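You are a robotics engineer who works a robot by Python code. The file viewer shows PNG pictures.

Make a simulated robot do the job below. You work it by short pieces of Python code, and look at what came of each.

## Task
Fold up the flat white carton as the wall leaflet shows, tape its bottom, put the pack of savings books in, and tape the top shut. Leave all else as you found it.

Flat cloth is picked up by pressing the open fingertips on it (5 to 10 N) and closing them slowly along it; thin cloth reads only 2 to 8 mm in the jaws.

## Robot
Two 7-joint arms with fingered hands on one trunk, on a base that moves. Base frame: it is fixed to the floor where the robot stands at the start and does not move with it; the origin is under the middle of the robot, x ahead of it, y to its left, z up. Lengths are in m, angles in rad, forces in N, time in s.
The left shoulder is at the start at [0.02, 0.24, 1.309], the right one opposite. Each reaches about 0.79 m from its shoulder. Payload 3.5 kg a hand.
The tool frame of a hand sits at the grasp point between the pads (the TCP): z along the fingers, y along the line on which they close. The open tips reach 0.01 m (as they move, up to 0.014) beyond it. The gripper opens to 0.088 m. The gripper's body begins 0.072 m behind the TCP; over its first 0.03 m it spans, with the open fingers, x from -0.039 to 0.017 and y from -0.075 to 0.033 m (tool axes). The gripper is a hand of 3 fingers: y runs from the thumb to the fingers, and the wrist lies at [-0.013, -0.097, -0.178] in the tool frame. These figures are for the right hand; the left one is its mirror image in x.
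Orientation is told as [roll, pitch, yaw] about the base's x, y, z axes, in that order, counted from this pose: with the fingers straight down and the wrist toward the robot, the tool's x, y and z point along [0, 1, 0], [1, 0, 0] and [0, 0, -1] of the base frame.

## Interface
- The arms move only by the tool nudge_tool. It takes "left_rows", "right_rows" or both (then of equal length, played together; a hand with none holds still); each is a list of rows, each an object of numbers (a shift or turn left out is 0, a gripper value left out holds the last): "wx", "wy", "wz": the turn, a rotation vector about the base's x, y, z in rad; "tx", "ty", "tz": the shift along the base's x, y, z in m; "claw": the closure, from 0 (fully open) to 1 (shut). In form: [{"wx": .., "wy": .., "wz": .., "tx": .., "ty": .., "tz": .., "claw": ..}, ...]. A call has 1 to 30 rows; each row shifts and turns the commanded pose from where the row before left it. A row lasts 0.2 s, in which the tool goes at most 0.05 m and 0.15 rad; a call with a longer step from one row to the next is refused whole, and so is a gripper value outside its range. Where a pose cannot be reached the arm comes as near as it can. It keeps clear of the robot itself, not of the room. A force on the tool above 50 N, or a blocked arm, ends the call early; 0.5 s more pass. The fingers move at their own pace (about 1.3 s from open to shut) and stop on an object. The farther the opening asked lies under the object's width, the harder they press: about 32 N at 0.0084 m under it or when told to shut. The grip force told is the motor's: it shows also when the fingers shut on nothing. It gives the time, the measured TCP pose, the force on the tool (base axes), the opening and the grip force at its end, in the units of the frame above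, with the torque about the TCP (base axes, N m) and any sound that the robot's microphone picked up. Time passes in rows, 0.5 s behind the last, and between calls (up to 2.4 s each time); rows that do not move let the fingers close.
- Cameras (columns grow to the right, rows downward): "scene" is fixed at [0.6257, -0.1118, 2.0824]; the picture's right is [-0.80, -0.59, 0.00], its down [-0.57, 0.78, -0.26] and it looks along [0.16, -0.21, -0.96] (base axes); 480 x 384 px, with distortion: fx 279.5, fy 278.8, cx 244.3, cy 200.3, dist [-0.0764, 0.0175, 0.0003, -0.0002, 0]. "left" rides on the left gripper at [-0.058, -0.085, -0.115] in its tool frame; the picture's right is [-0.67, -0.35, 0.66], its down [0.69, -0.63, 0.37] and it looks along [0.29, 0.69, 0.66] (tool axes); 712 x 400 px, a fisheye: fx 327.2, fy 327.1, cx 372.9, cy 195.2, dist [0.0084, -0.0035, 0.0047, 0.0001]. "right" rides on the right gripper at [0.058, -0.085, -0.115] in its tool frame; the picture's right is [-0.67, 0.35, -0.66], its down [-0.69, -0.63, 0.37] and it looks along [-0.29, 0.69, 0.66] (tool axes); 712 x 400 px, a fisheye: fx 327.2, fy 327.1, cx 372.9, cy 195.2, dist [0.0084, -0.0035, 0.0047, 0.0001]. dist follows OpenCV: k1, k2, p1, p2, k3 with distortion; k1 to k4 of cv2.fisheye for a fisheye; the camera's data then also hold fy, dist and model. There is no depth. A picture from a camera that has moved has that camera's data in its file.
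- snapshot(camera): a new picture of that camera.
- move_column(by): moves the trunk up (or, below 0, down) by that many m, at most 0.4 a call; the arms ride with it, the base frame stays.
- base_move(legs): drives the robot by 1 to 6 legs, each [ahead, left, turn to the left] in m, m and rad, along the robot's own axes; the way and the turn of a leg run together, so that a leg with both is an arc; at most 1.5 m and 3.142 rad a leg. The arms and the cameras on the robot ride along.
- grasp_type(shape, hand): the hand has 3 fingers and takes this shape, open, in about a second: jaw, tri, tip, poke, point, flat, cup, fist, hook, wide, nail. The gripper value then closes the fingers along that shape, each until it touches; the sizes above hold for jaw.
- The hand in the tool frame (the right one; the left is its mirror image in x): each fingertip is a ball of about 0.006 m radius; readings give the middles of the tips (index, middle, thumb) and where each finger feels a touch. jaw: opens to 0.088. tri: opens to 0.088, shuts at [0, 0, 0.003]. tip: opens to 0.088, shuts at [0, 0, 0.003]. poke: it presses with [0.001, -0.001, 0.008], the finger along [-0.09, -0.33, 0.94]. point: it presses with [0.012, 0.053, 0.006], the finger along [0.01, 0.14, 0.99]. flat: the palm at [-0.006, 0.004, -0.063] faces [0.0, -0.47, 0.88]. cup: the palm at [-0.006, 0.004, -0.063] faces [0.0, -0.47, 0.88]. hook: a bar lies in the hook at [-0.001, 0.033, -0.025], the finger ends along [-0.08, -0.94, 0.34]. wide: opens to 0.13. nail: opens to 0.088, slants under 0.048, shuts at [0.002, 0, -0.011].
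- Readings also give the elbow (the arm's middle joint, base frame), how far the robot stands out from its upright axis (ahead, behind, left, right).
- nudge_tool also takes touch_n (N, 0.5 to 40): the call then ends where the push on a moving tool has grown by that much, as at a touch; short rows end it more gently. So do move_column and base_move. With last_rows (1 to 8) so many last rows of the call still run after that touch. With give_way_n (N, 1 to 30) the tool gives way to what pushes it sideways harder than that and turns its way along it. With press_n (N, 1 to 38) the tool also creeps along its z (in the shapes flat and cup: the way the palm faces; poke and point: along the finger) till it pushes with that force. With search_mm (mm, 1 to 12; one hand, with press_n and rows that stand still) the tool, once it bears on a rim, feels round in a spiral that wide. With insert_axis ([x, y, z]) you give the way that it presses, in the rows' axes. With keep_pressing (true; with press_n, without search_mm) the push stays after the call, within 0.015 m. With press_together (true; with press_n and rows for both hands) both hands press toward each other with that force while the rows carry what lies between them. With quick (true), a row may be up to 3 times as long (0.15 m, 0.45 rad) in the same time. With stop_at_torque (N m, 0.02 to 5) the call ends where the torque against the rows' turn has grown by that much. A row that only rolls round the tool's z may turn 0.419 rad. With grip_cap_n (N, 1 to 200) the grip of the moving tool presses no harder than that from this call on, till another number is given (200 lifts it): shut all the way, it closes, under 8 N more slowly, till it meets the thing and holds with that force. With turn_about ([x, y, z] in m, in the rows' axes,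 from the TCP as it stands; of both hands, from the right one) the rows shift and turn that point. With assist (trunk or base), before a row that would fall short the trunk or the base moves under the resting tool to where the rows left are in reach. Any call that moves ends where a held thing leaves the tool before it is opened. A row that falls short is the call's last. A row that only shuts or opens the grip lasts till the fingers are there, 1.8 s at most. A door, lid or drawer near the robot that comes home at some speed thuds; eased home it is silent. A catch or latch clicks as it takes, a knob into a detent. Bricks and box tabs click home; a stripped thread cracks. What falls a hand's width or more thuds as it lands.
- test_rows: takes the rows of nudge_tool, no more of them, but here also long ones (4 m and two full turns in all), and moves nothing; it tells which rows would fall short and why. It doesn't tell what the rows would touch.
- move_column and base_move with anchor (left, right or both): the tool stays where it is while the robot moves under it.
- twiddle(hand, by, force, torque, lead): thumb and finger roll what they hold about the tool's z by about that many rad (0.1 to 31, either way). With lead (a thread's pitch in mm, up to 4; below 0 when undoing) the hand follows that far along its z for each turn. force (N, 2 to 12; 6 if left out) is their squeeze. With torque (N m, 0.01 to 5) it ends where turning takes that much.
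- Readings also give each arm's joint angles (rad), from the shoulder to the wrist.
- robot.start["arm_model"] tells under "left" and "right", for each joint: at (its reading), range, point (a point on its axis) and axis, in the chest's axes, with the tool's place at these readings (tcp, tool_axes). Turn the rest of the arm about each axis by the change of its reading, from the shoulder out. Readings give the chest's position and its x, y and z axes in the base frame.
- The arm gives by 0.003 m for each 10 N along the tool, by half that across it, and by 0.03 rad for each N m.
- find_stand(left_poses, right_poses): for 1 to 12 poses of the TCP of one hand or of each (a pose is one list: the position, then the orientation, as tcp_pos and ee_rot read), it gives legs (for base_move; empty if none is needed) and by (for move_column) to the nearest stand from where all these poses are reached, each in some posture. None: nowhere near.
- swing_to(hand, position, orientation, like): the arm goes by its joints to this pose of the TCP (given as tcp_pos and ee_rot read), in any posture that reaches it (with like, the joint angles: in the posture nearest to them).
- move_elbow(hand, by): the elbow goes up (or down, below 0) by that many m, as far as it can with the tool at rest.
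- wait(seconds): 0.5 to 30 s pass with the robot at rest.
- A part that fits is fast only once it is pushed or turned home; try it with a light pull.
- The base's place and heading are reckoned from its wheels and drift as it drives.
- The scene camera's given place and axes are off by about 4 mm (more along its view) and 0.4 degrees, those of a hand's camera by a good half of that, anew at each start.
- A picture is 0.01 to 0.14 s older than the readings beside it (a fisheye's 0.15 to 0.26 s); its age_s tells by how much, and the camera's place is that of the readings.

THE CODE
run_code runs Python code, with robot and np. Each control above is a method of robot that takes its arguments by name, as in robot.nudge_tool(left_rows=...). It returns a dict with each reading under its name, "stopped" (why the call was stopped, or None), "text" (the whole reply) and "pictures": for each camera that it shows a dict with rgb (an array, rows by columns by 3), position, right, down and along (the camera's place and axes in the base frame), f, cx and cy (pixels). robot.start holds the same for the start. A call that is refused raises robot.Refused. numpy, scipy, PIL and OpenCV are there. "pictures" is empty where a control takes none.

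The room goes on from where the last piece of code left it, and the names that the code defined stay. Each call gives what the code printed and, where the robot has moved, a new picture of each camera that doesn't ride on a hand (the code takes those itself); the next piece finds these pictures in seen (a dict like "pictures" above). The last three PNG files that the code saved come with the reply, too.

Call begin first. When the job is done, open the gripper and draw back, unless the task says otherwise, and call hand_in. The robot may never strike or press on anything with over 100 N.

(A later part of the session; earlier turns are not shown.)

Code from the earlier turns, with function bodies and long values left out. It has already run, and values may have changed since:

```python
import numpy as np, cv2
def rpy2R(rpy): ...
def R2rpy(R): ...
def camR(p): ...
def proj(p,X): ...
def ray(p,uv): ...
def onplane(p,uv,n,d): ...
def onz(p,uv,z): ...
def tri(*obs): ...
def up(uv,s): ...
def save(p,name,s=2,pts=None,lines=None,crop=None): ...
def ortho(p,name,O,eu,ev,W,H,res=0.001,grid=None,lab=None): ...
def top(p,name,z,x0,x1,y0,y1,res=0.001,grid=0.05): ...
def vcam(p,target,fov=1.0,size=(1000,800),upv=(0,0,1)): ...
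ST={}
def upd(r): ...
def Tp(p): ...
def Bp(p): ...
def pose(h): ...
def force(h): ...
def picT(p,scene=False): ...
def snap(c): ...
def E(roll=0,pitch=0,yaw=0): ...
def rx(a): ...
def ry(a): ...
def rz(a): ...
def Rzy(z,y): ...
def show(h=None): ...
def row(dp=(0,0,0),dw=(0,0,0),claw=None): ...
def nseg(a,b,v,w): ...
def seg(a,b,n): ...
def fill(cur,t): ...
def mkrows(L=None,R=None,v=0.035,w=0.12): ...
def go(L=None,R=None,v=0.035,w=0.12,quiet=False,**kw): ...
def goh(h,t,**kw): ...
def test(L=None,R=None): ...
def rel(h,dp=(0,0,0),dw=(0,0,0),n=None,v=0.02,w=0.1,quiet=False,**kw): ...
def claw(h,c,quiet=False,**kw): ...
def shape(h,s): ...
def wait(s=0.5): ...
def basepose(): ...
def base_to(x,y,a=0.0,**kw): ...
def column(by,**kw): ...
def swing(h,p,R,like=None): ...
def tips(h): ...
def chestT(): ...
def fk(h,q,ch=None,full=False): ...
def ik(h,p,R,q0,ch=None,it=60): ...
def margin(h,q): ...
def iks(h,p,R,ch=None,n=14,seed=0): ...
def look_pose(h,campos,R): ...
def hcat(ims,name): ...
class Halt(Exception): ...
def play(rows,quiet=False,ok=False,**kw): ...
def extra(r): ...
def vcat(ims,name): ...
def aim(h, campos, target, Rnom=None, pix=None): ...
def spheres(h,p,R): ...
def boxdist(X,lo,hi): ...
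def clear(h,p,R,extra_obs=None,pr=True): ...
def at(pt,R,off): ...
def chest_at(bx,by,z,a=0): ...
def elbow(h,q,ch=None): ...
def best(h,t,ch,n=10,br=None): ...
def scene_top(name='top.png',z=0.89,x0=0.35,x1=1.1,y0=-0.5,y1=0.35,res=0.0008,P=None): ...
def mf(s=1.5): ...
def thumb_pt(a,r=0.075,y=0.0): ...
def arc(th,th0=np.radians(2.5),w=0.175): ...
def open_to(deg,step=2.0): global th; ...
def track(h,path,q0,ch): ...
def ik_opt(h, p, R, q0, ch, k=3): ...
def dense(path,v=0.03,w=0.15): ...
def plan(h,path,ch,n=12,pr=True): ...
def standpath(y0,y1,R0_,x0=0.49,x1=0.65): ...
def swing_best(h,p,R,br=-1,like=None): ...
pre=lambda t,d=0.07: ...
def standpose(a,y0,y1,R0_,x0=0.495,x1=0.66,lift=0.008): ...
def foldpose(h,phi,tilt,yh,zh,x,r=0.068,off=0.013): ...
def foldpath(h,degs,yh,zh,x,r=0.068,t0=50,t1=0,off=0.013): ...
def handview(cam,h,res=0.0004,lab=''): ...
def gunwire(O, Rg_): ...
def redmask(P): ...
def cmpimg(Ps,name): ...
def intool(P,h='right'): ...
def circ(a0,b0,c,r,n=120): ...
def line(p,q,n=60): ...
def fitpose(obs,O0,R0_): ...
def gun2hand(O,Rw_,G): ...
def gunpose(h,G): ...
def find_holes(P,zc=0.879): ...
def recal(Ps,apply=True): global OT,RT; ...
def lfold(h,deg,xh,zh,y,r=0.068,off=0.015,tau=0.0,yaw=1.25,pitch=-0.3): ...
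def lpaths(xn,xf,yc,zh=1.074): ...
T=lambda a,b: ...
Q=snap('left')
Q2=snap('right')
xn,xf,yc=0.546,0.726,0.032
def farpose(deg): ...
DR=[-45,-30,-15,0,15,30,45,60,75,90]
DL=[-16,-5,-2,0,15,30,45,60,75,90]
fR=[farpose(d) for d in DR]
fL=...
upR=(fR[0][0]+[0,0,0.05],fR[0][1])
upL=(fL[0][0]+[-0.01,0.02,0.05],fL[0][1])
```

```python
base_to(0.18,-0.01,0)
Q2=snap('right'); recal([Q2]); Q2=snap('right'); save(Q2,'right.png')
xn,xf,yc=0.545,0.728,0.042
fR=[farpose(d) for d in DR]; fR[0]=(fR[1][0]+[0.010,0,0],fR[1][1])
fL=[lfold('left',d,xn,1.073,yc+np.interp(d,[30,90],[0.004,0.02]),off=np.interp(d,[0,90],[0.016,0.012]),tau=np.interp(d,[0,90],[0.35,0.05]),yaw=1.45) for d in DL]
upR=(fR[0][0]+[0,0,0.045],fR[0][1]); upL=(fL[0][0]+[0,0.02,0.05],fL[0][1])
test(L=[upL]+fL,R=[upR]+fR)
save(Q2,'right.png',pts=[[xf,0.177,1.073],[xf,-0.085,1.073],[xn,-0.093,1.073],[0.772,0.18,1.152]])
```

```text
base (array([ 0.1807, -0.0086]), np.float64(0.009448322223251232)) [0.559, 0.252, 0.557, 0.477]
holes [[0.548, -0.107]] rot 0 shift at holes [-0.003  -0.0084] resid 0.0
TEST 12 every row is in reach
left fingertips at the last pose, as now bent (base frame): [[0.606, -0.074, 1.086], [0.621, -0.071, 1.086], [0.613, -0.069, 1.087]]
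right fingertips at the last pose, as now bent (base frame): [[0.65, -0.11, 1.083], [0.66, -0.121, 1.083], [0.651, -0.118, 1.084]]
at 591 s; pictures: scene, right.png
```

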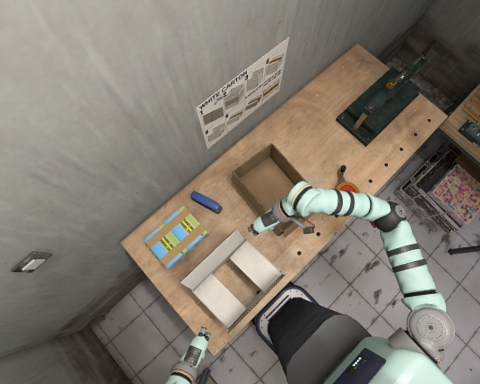

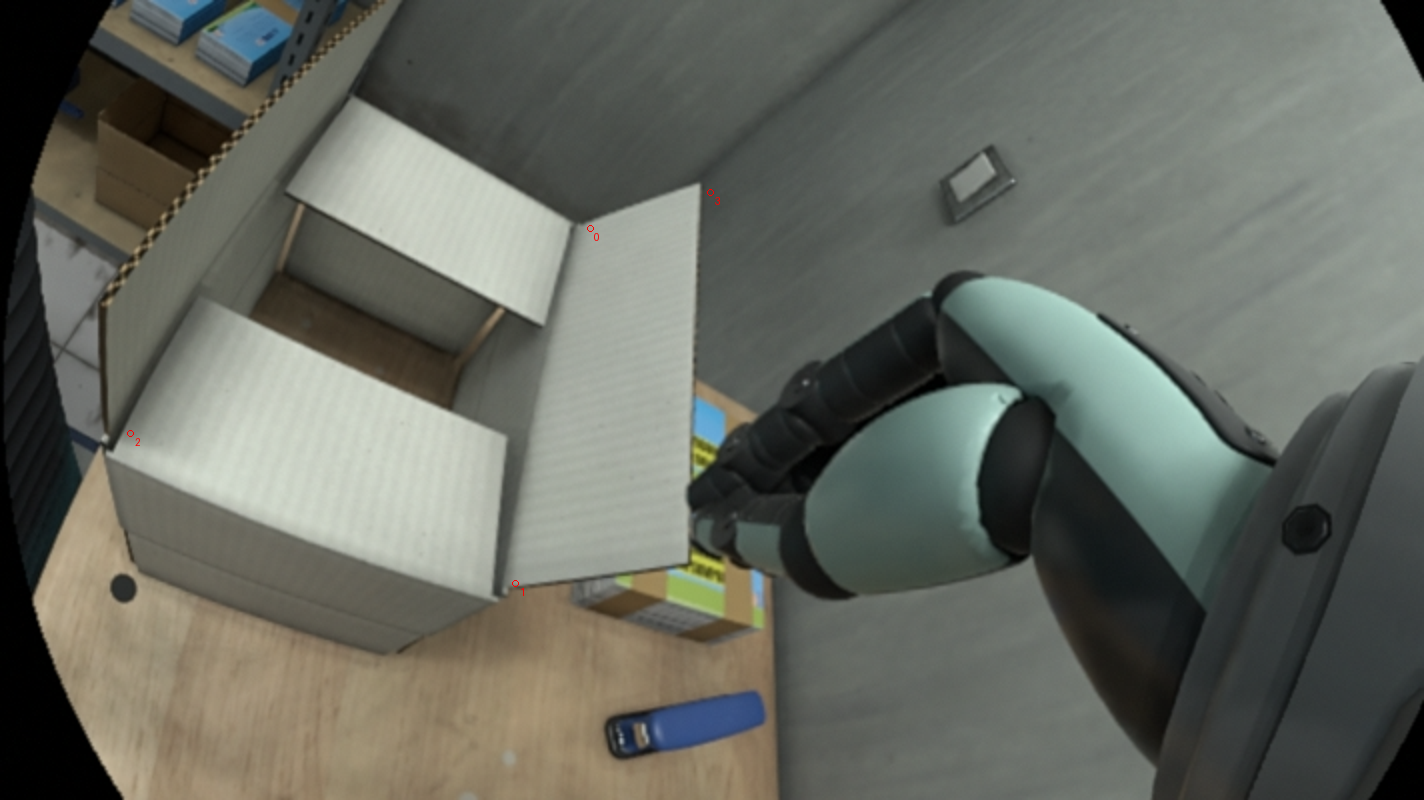

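```python
print('FL',onz(Q2,up((579,226),2),1.073),'FR',onz(Q2,up((504,592),2),1.073),'NR',onz(Q2,up((107,444),2),1.073),'topR',onz(Q2,up((690,563),2),1.152),'topL',onz(Q2,up((700,184),2),1.152))
xn,xf,yc=0.539,0.721,0.036
fR=[farpose(d) for d in DR]; fR[0]=(fR[1][0]+[0.010,0,0],fR[1][1])
fL=[lfold('left',d,xn,1.073,yc+np.interp(d,[30,90],[0.004,0.02]),off=np.interp(d,[0,90],[0.016,0.012]),tau=np.interp(d,[0,90],[0.35,0.05]),yaw=1.45) for d in DL]
upR=(fR[0][0]+[0,0,0.05],fR[0][1]); upL=(fL[0][0]+[0,0.02,0.06],fL[0][1])
go(L=upL,R=upR,v=0.025,quiet=True)
r=go(L=fL[0],R=fR[0],v=0.005,touch_n=2.5)
if not r['stopped']:
    for i in range(1,6):
        go(L=fL[i],R=fR[i],v=0.006,w=0.05,quiet=True); F=mf(0.6); print(DL[i],DR[i],F)
        if max(np.linalg.norm(F[0]),np.linalg.norm(F[1]))>11: break
Q=snap('left'); Q2=snap('right'); save(Q,'left.png'); save(Q2,'right.png')
```

```text
FL [0.7192 0.1724 1.073 ] FR [ 0.7228 -0.0908  1.073 ] NR [ 0.5378 -0.1017  1.073 ] topR [ 0.7676 -0.0847  1.152 ] topL [0.762  0.1802 1.152 ]
left p [0.506  0.0384 1.1353] rpy [ 0.364 -0.323 -1.565] F [0.1 0.  0.5] M [-0.01  0.01  0.01] w 0.0001 g 8.0 jaw q [ 0.31  0.51 -0.35  2.4   1.53 -1.57 -0.13]
right p [0.7962 0.032  1.1348] rpy [-0.     0.003  0.894] F [ 0.3  0.7 -0.2] M [ 0.    0.   -0.04] w 0.0 g 7.8 jaw q [ 1.41  0.23 -0.95  0.73  1.66 -1.19  0.11]
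-5 -30 (array([ 0.1318,  0.1002, -0.29  ]), array([-0.2269, -0.0389, -0.34  ]))
-2 -15 (array([-0.6835,  0.1793, -0.24  ]), array([ 0.8373, -0.2278,  0.59  ]))
0 0 (array([-2.6366, -0.5817,  0.05  ]), array([2.259 , 0.7659, 1.91  ]))
15 15 (array([-3.3545,  0.2757, -0.66  ]), array([ 2.8733,  0.0089, -0.16  ]))
30 30 (array([-5.7999, -0.8581,  1.88  ]), array([6.2862, 0.7384, 1.09  ]))
at 608 s; pictures: scene, left.png, right.png
```

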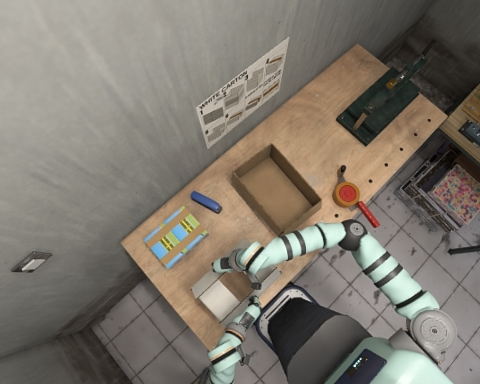

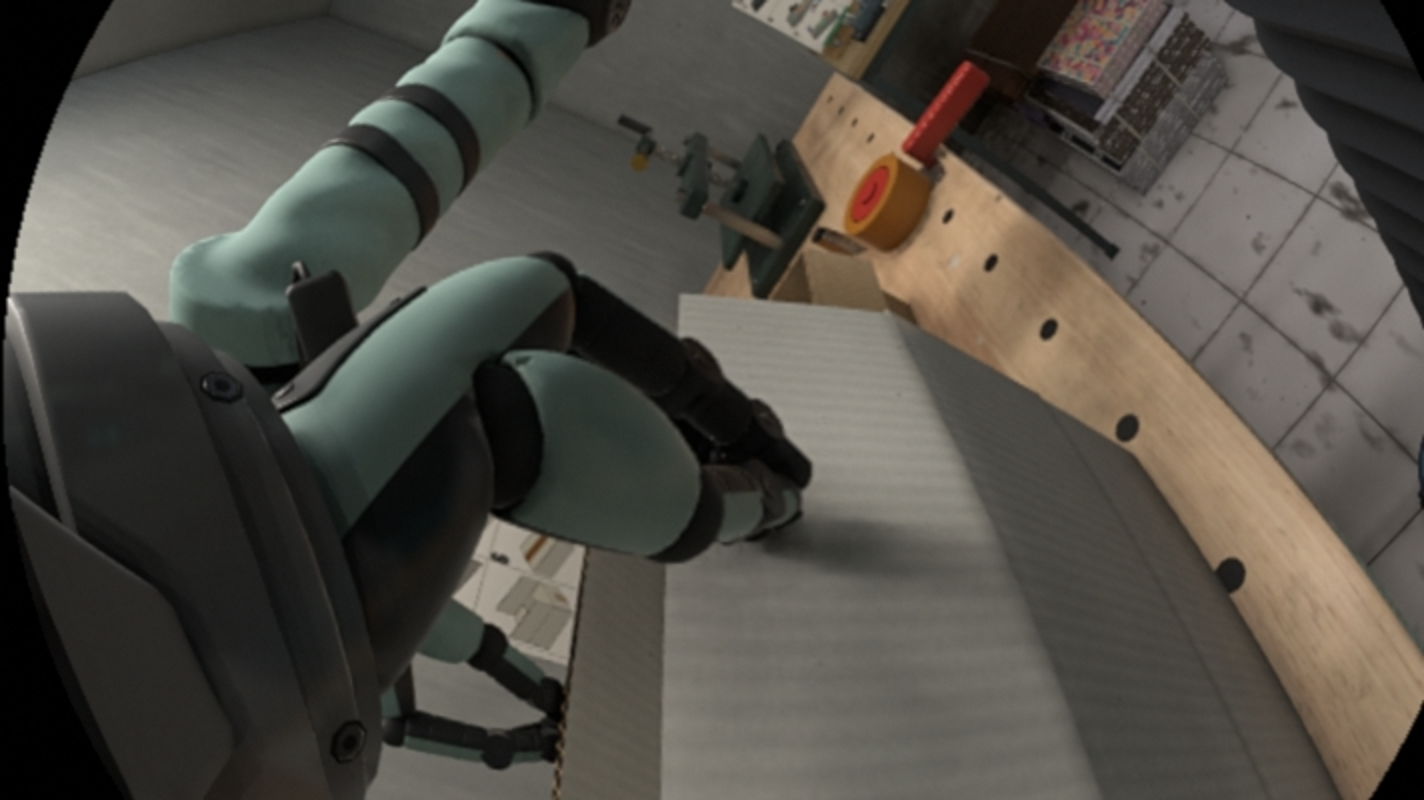

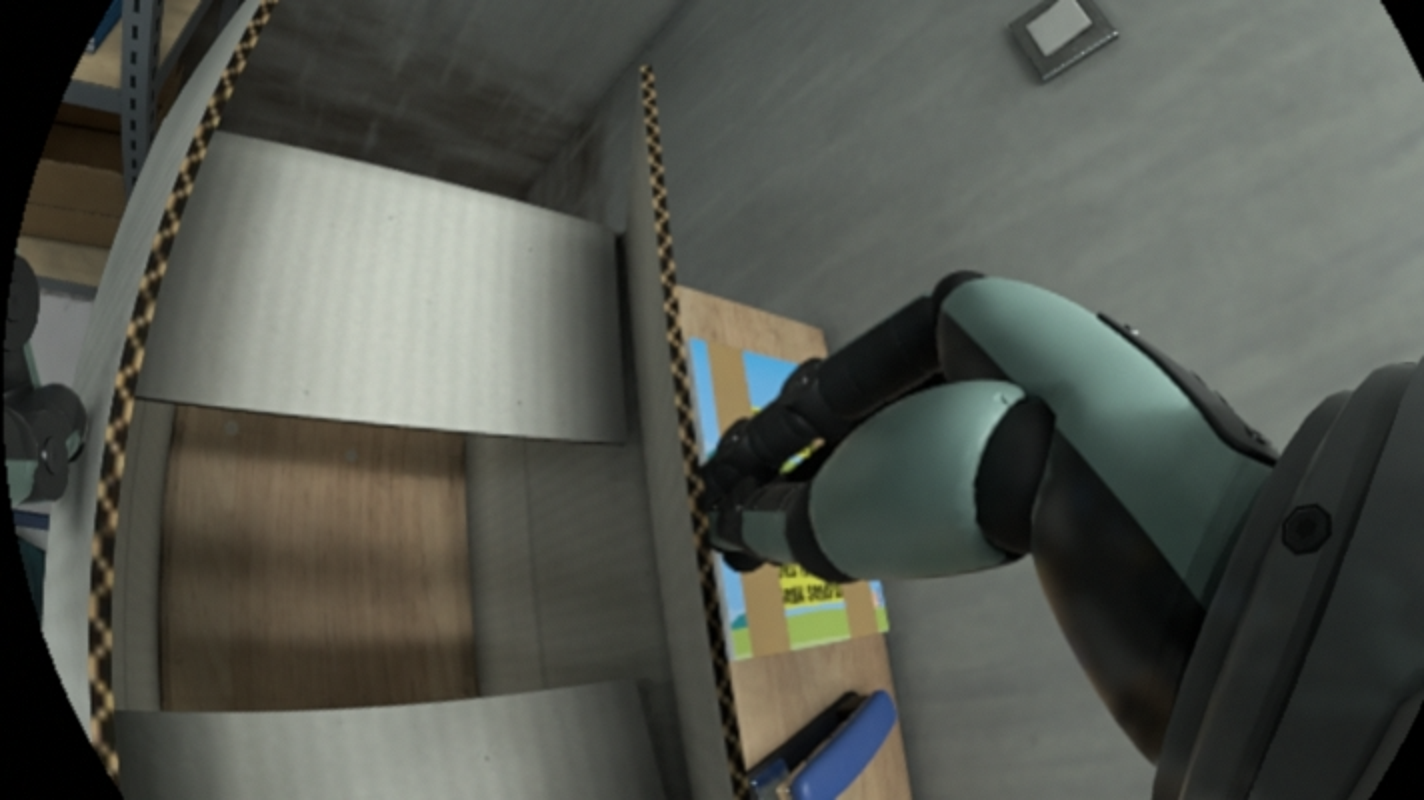

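```python
import inspect
show()
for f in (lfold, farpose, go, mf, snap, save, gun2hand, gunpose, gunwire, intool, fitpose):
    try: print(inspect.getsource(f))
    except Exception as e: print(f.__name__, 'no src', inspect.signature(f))
for i in range(10):
    print(i, np.round(fL[i][0],3), np.round(fL[i][1][:,2],2), np.round(fR[i][0],3), np.round(fR[i][1][:,2],2))
PL=snap('left'); PR=snap('right')
save(PL,'l.png',2); save(PR,'r.png',2)
```

```text
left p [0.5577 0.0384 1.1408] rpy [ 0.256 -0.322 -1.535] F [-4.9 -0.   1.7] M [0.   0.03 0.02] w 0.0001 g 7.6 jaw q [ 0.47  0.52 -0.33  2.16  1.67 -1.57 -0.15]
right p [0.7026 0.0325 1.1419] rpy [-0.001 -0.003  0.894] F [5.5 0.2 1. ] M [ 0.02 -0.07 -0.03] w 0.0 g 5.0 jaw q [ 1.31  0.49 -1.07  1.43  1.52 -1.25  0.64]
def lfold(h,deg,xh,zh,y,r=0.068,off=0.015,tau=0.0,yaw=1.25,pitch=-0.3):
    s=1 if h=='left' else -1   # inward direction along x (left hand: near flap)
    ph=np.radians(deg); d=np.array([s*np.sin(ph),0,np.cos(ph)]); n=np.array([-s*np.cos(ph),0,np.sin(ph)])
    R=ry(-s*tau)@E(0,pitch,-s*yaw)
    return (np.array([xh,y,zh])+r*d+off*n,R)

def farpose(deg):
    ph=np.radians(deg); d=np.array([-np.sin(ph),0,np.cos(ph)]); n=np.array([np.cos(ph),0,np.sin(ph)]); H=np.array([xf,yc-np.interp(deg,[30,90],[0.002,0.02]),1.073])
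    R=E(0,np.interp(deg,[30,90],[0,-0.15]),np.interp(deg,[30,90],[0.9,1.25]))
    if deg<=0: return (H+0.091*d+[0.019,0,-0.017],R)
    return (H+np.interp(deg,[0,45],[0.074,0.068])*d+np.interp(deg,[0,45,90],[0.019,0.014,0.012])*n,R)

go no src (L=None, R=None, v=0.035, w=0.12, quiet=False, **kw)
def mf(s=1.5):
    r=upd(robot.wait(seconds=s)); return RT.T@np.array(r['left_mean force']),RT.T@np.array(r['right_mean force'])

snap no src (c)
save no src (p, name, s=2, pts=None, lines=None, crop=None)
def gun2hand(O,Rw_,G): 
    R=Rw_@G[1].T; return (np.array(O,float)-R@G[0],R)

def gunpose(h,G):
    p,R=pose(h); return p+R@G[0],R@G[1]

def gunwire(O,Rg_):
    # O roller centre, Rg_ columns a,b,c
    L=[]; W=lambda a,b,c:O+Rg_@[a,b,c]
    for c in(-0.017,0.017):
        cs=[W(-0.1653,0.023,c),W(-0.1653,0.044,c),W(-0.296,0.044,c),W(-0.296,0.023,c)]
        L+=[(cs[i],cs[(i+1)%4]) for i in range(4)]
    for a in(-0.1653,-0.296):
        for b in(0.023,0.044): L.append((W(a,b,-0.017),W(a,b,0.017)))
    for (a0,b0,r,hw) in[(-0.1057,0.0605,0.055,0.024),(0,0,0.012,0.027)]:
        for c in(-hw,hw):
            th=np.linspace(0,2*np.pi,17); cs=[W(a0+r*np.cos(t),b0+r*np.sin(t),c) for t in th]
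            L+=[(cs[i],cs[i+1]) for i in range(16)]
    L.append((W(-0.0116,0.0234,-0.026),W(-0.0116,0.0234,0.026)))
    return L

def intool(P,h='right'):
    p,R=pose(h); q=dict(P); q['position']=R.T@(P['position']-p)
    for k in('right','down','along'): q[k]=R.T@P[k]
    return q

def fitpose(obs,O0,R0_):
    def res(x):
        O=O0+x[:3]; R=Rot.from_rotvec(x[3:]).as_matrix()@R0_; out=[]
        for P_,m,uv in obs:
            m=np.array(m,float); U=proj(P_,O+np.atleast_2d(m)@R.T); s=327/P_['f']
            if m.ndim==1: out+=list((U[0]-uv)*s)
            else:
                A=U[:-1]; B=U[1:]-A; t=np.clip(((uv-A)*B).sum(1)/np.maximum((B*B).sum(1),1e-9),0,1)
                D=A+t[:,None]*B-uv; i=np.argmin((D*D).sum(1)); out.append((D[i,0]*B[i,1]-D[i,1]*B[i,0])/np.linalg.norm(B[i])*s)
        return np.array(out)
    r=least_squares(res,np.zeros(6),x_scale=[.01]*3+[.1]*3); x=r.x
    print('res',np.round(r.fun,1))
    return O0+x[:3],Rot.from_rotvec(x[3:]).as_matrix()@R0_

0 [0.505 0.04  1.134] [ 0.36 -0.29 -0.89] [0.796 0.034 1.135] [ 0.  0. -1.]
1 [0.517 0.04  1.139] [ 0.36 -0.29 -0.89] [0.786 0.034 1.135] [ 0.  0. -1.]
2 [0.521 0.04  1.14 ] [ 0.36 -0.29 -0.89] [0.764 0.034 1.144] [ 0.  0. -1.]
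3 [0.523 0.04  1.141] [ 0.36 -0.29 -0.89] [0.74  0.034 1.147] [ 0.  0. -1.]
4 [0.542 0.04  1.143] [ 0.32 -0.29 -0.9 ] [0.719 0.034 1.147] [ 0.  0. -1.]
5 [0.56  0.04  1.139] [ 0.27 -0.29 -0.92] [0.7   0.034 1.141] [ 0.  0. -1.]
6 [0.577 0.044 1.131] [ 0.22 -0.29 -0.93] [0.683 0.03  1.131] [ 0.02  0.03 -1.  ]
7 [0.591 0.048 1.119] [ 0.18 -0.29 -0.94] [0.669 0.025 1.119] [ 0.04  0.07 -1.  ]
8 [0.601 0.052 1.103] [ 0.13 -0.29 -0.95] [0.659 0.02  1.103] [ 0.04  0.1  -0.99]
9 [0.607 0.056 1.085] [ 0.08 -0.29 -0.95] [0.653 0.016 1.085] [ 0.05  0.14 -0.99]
at 608 s; pictures: l.png, r.png
```

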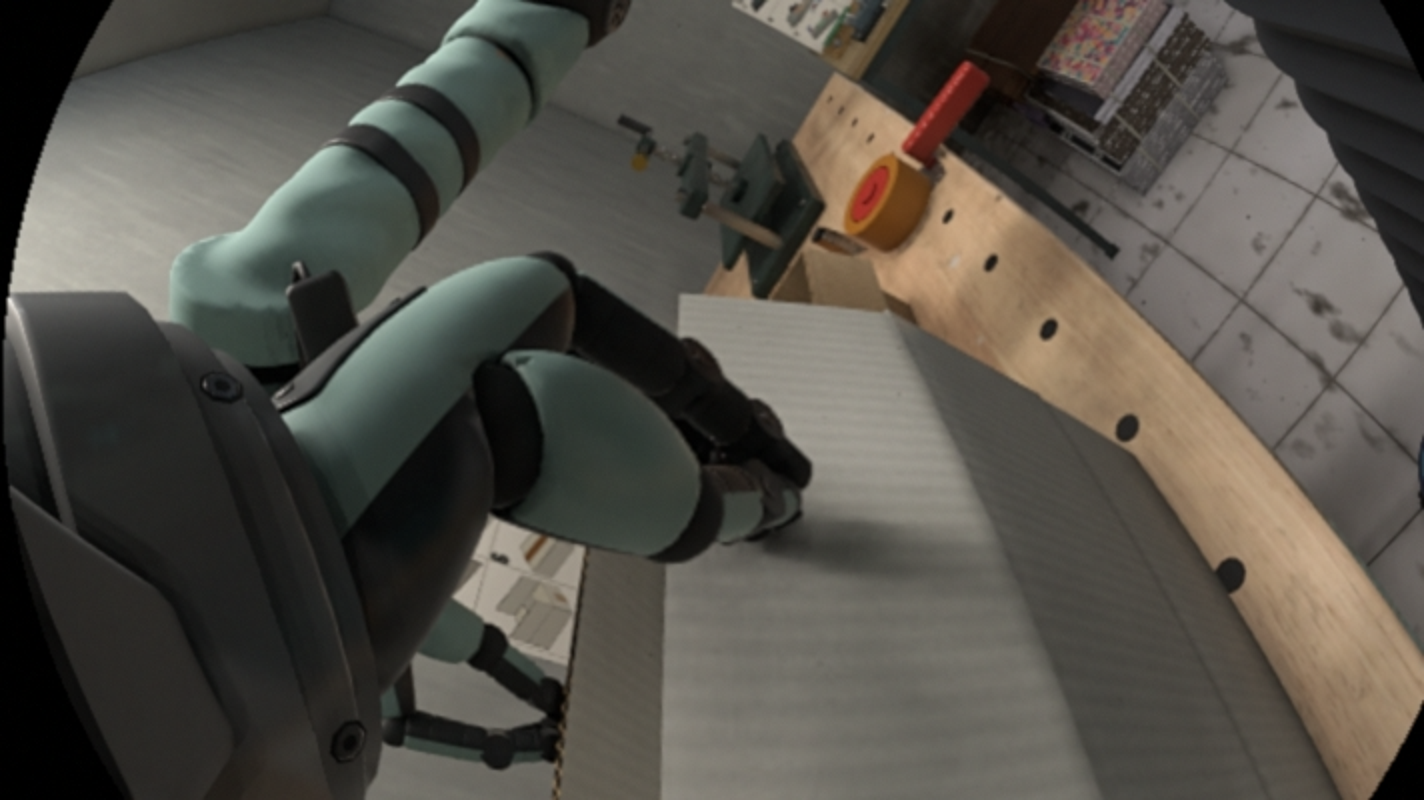

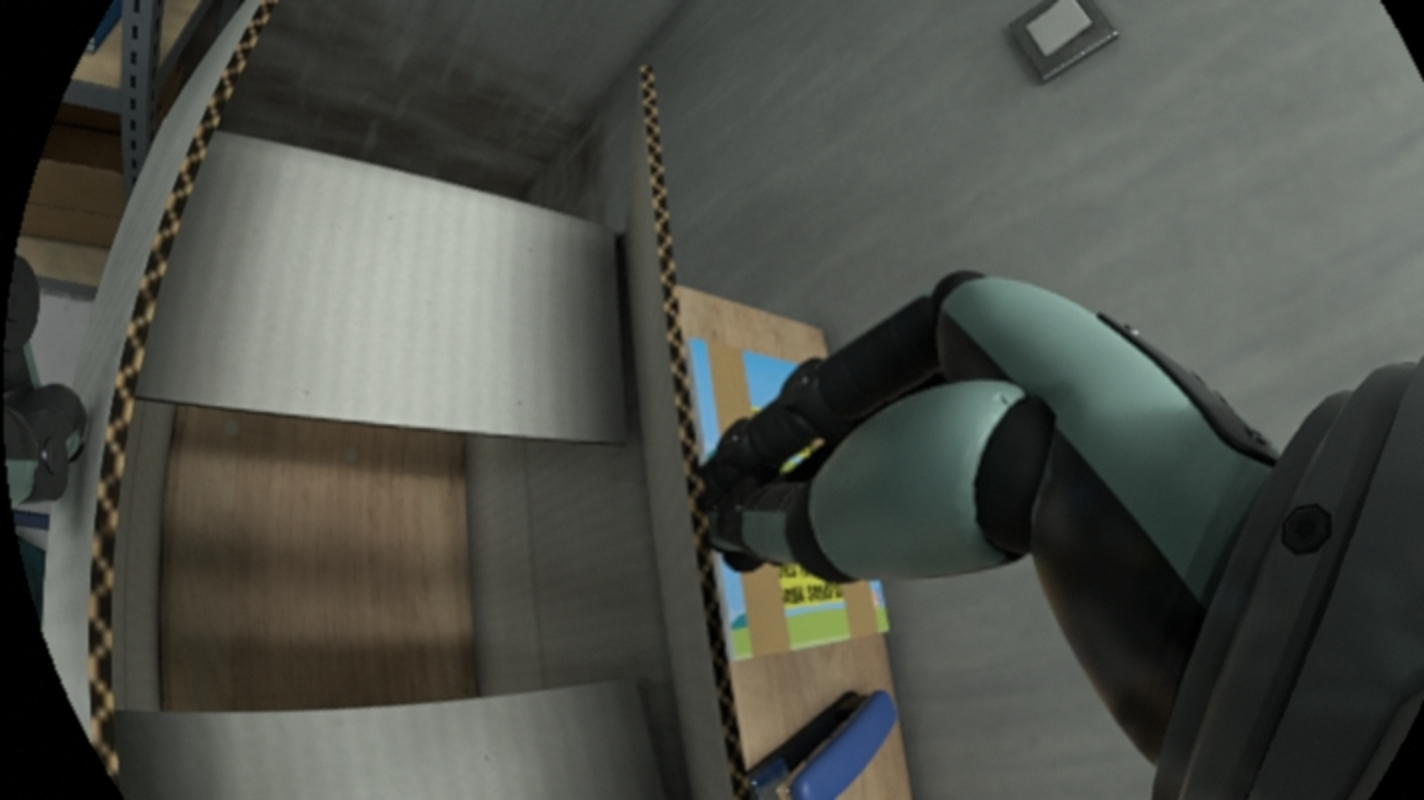

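```python
for i in range(6,9):
    go(L=fL[i],R=fR[i],v=0.006,w=0.05,quiet=True); f=mf(0.6); print(i,np.round(f[0],1),np.round(f[1],1),np.round(pose('left')[0],3),np.round(pose('right')[0],3))
    if max(np.linalg.norm(f[0]),np.linalg.norm(f[1]))>14: break
PL=snap('left'); PR=snap('right')
save(PL,'l.png',2); save(PR,'r.png',2)
```

```text
6 [-5.9 -1.1  2.1] [5.3 1.  2.6] [0.577 0.045 1.131] [0.682 0.029 1.132]
7 [-4.9 -1.2  3.3] [3.7 0.9 3.1] [0.591 0.048 1.119] [0.667 0.025 1.12 ]
8 [-2.1 -1.   3.8] [1.6 1.  2.8] [0.602 0.051 1.103] [0.658 0.021 1.101]
at 614 s; pictures: scene, l.png, r.png
```

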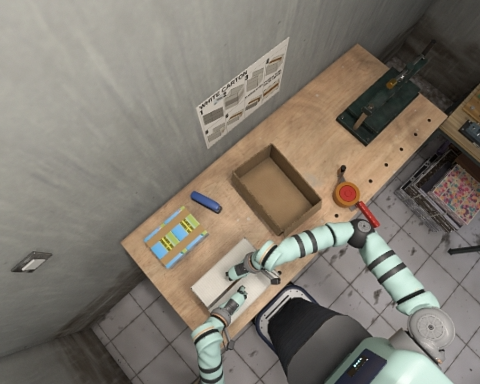

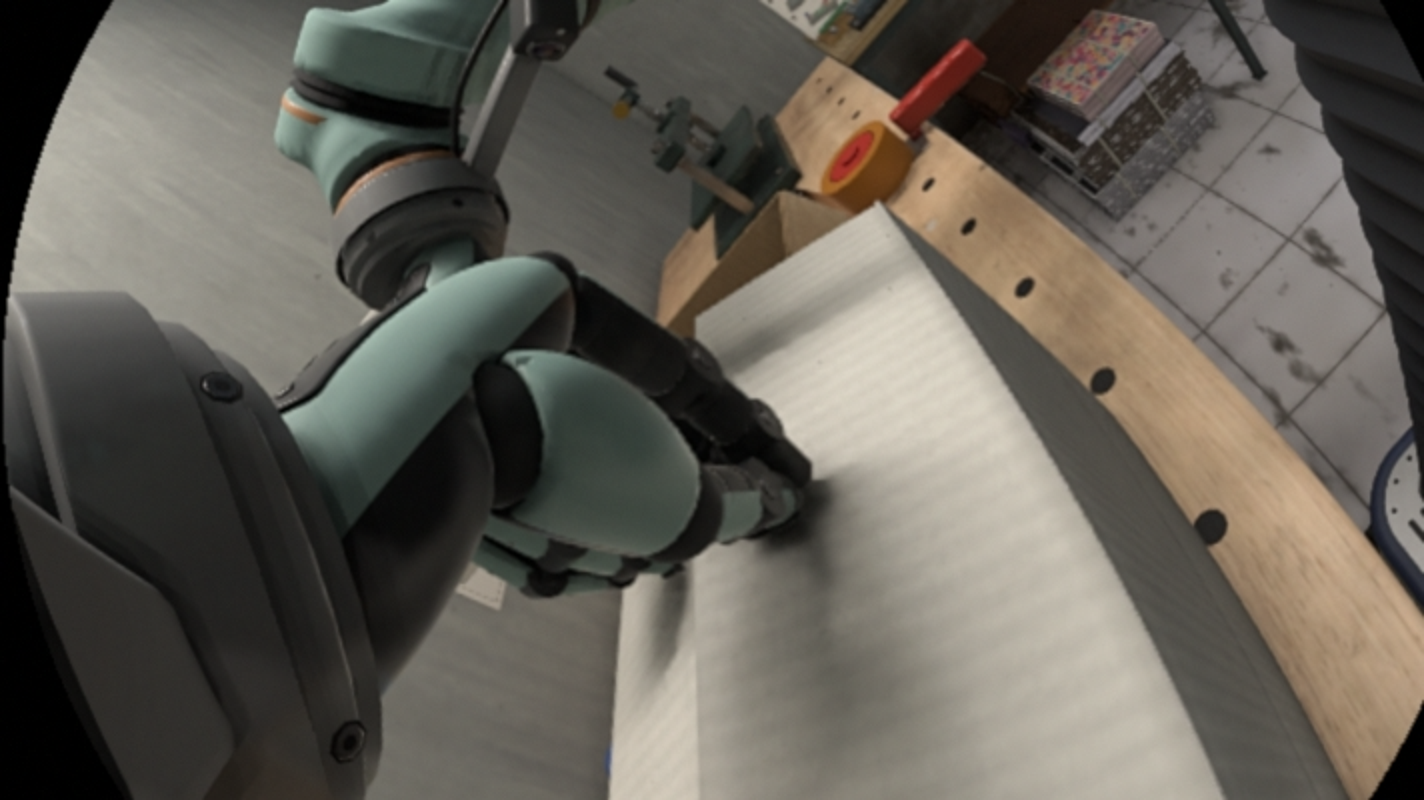

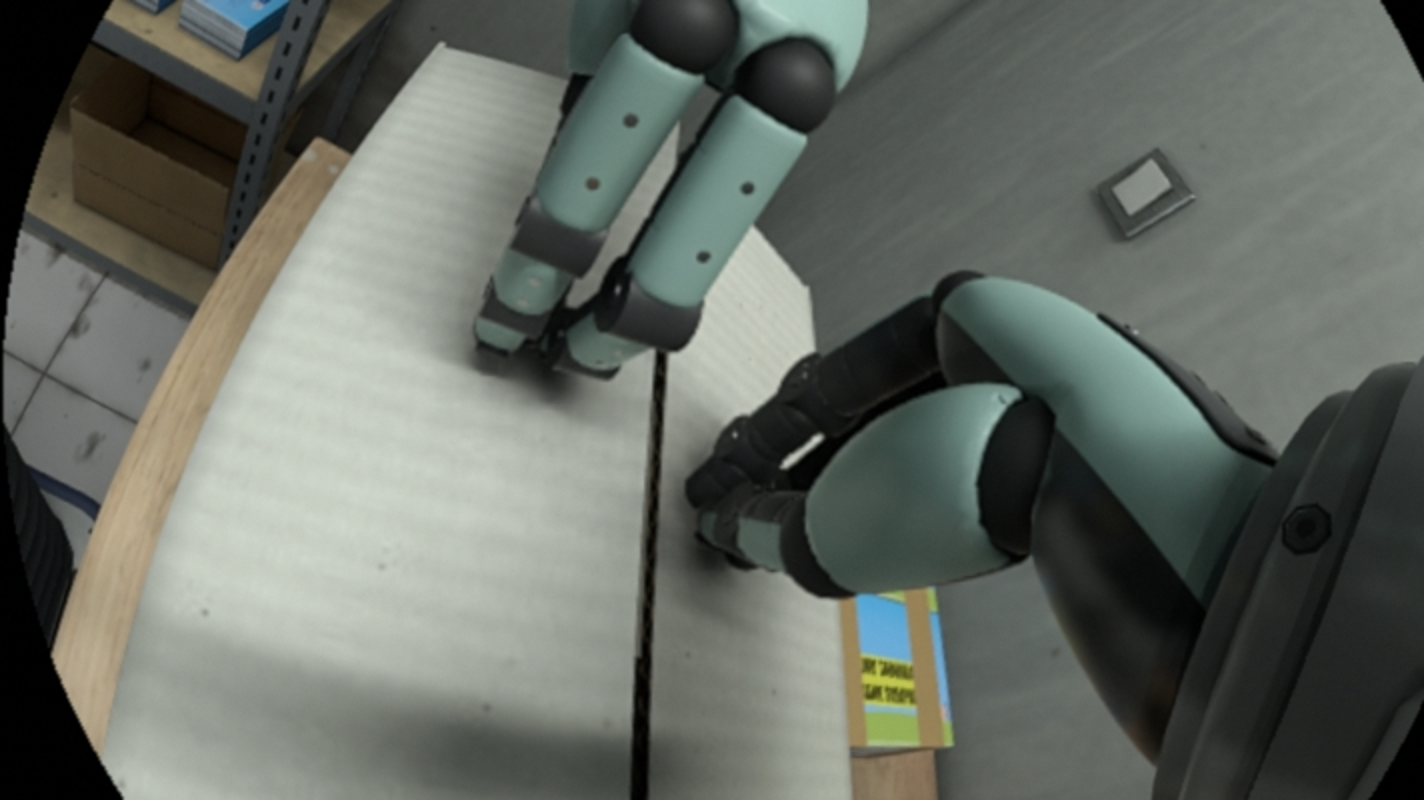

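```python
pl,Rl=pose('left'); pr,Rr=pose('right')
for s in (0.4,0.7,1.0,1.15,1.3,1.45):
    Lp=(fL[8][0]+s*(fL[9][0]-fL[8][0])*[1 if s<=1 else 1/s,1 if s<=1 else 1/s,1],fL[9][1]); Rp=(fR[8][0]+s*(fR[9][0]-fR[8][0])*[1 if s<=1 else 1/s,1 if s<=1 else 1/s,1],fR[9][1])
    go(L=Lp,R=Rp,v=0.004,w=0.05,quiet=True); f=mf(0.6); print(s,np.round(f[0],1),np.round(f[1],1),np.round(pose('left')[0],4),np.round(pose('right')[0],4))
    if max(np.linalg.norm(f[0]),np.linalg.norm(f[1]))>8: break
PL=snap('left'); PR=snap('right')
save(PL,'l.png',2); save(PR,'r.png',2)
```

```text
0.4 [-0.8 -1.7  4.4] [1.  1.3 3.2] [0.6038 0.0553 1.0968] [0.6568 0.0186 1.0965]
0.7 [ 0.5 -0.9  4.5] [0.3 0.8 3.1] [0.6051 0.054  1.0883] [0.654  0.0186 1.0904]
1.0 [-1.  -1.5  3.9] [0.2 1.4 3.5] [0.6079 0.0567 1.0862] [0.6534 0.0168 1.085 ]
1.15 [0.2 1.5 3.7] [-0.1  0.9  2.9] [0.6067 0.0563 1.0825] [0.6539 0.0143 1.0828]
1.3 [-1.7  2.3  8.4] [ 0.9 -0.8  8.9] [0.6065 0.0571 1.0822] [0.6516 0.0161 1.083 ]
at 621 s; pictures: scene, l.png, r.png
```

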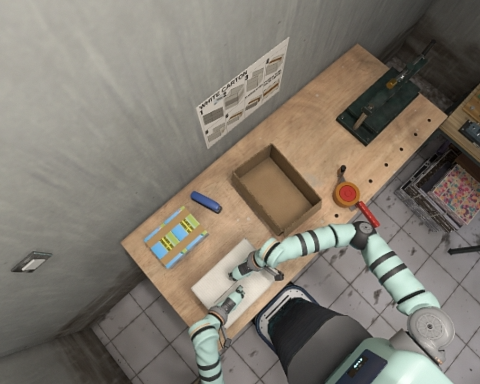

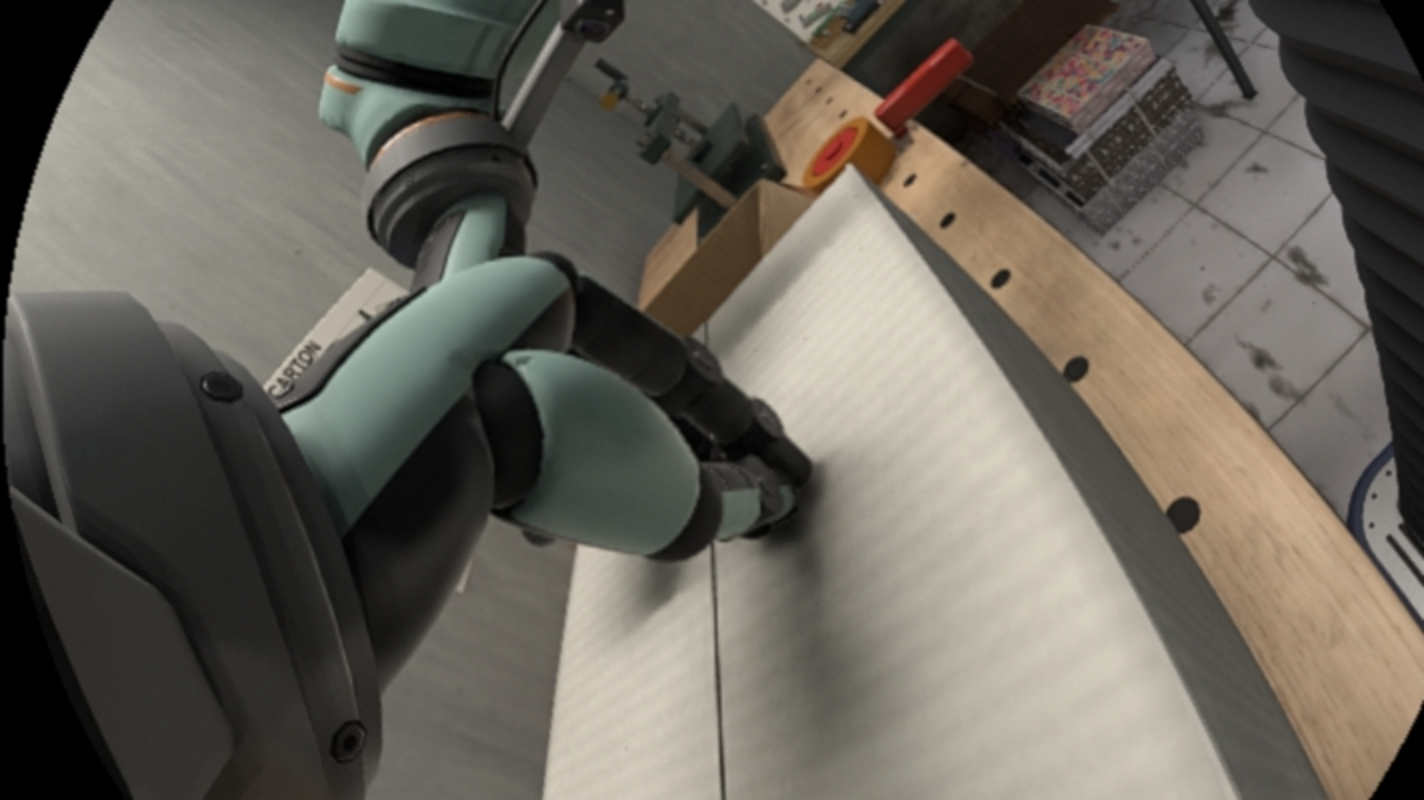

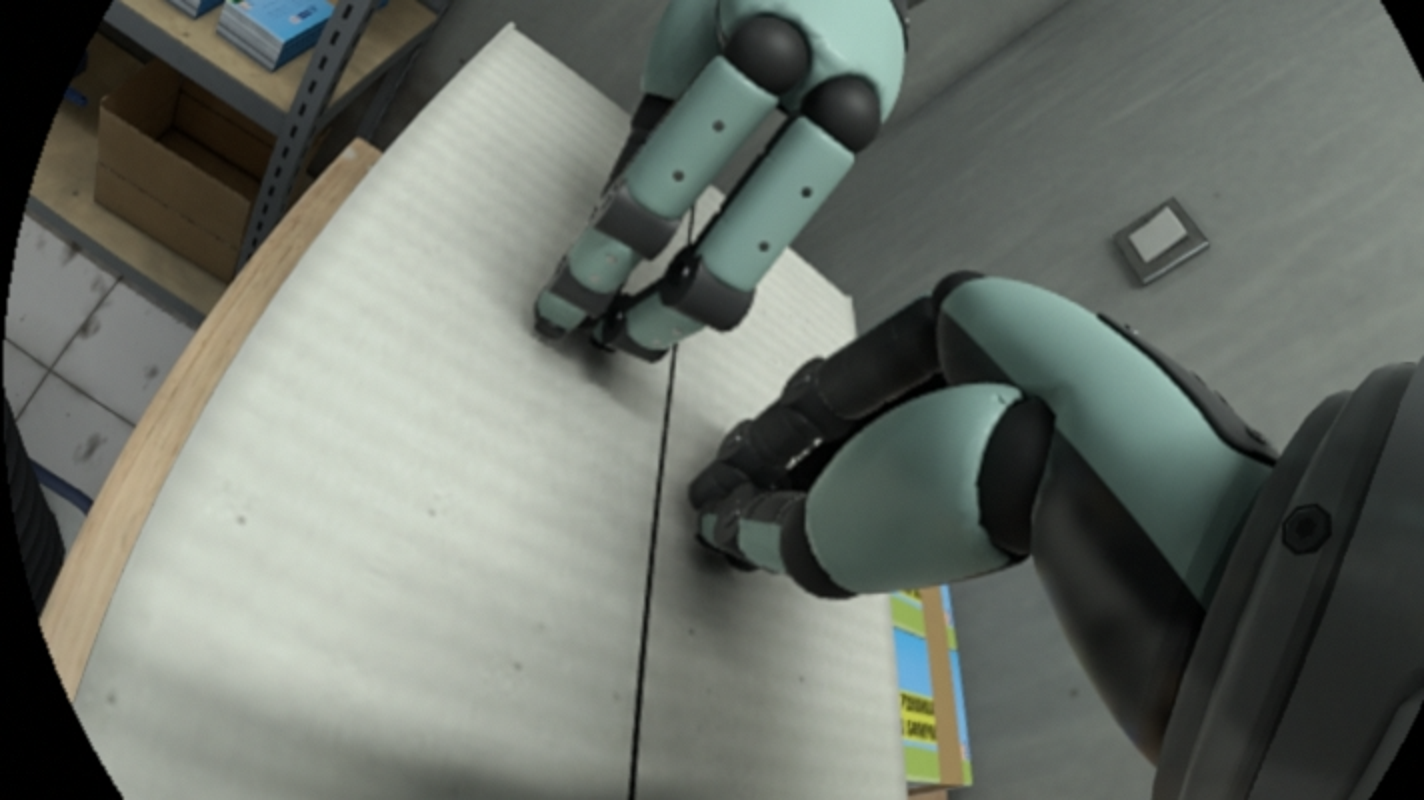

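```python
zt=1.0745
for nm,P_,uvs in (('L',PL,[(850,166),(707,322),(712,560),(722,795),(1237,795),(545,795)]),('R',PR,[(513,22),(692,210),(672,360),(655,530),(633,795),(850,297),(75,705),(905,790)])):
    for uv in uvs: print(nm,uv,np.round(onz(P_,up(uv,2),zt),4))
print(tips('left'),tips('right'))
go(L=(pose('left')[0]+[0,0,0.001],pose('left')[1]),R=(pose('right')[0]+[0,0,0.001],pose('right')[1]),v=0.003,quiet=True)
for k in range(3):
    f=mf(5); print(np.round(f[0],2),np.round(f[1],2),np.round(pose('left')[0],4),np.round(pose('right')[0],4))
```

```text
L (850, 166) [ 0.5466 -0.0917  1.0745]
L (707, 322) [ 0.6386 -0.0912  1.0745]
L (712, 560) [0.6387 0.0441 1.0745]
L (722, 795) [0.6383 0.1125 1.0745]
L (1237, 795) [0.5451 0.151  1.0745]
L (545, 795) [0.7292 0.088  1.0745]
R (513, 22) [0.5465 0.1727 1.0745]
R (692, 210) [0.6397 0.1384 1.0745]
R (672, 360) [0.6401 0.0631 1.0745]
R (655, 530) [0.6411 0.0103 1.0745]
R (633, 795) [ 0.6415 -0.0489  1.0745]
R (850, 297) [0.7338 0.1689 1.0745]
R (75, 705) [ 0.5468 -0.0628  1.0745]
R (905, 790) [ 0.7351 -0.0407  1.0745]
[[0.6019 0.0507 1.0812]
 [0.6155 0.0555 1.0801]
 [0.6078 0.0551 1.0821]] [[0.6492 0.0241 1.0802]
 [0.6604 0.0146 1.0814]
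 [0.6519 0.0166 1.0825]]
[-2.2   2.1   8.19] [ 2.1  -0.78  7.08] [0.6068 0.057  1.0823] [0.6515 0.0161 1.083 ]
[-2.09  2.12  7.98] [ 2.05 -0.7   7.1 ] [0.6068 0.0569 1.0822] [0.6515 0.0161 1.083 ]
[-2.14  1.8   8.02] [ 2.01 -0.57  7.03] [0.6069 0.0568 1.0822] [0.6515 0.0161 1.083 ]
at 636 s; pictures: scene
```

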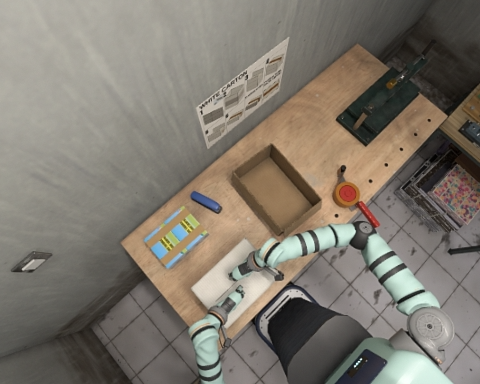

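```python
SEAM=0.640
for dz in (0.003,0.005,0.008,0.008,0.008,0.008,0.008,0.008):
    pl,Rl=pose('left'); pr,Rr=pose('right')
    k=(pl[2]-1.083)*0.25*dz/0.008*0.3
    go(L=(pl+[-k,0,dz],Rl),R=(pr+[k,0,dz],Rr),v=0.004,quiet=True); f=mf(0.8)
    print(np.round(f[0],1),np.round(f[1],1),np.round(pose('left')[0],4),np.round(pose('right')[0],4))
PL=snap('left'); PR=snap('right')
save(PL,'l.png',2); save(PR,'r.png',2)
```

```text
[0.2 0.4 2.6] [0.4 0.5 2.1] [0.6071 0.0565 1.0831] [0.6517 0.0159 1.0834]
[ 0.4 -0.2  2.1] [ 0.7 -0.1  1.9] [0.6073 0.0546 1.0869] [0.6525 0.0148 1.0862]
[-0.6 -0.   1.2] [0.5 0.3 1.7] [0.607  0.0572 1.0957] [0.6539 0.0154 1.0947]
[-0.4  0.2  0.6] [0.1 0.2 0.9] [0.6066 0.056  1.1024] [0.6539 0.016  1.1015]
[ 0.1 -0.2 -0.2] [ 0.3 -0.3  0.5] [0.6042 0.055  1.11  ] [0.6565 0.0158 1.1113]
[-0.1 -0.  -0.2] [-0.1  0.   0.3] [0.6035 0.0549 1.1197] [0.6579 0.0168 1.118 ]
[-0.1  0.  -0.3] [-0.1  0.1 -0.2] [0.5983 0.0554 1.1266] [0.6604 0.0171 1.1265]
[-0.1  0.1 -0.3] [-0.1 -0.1 -0. ] [0.597  0.055  1.1354] [0.6647 0.0173 1.1352]
at 651 s; pictures: scene, l.png, r.png
```

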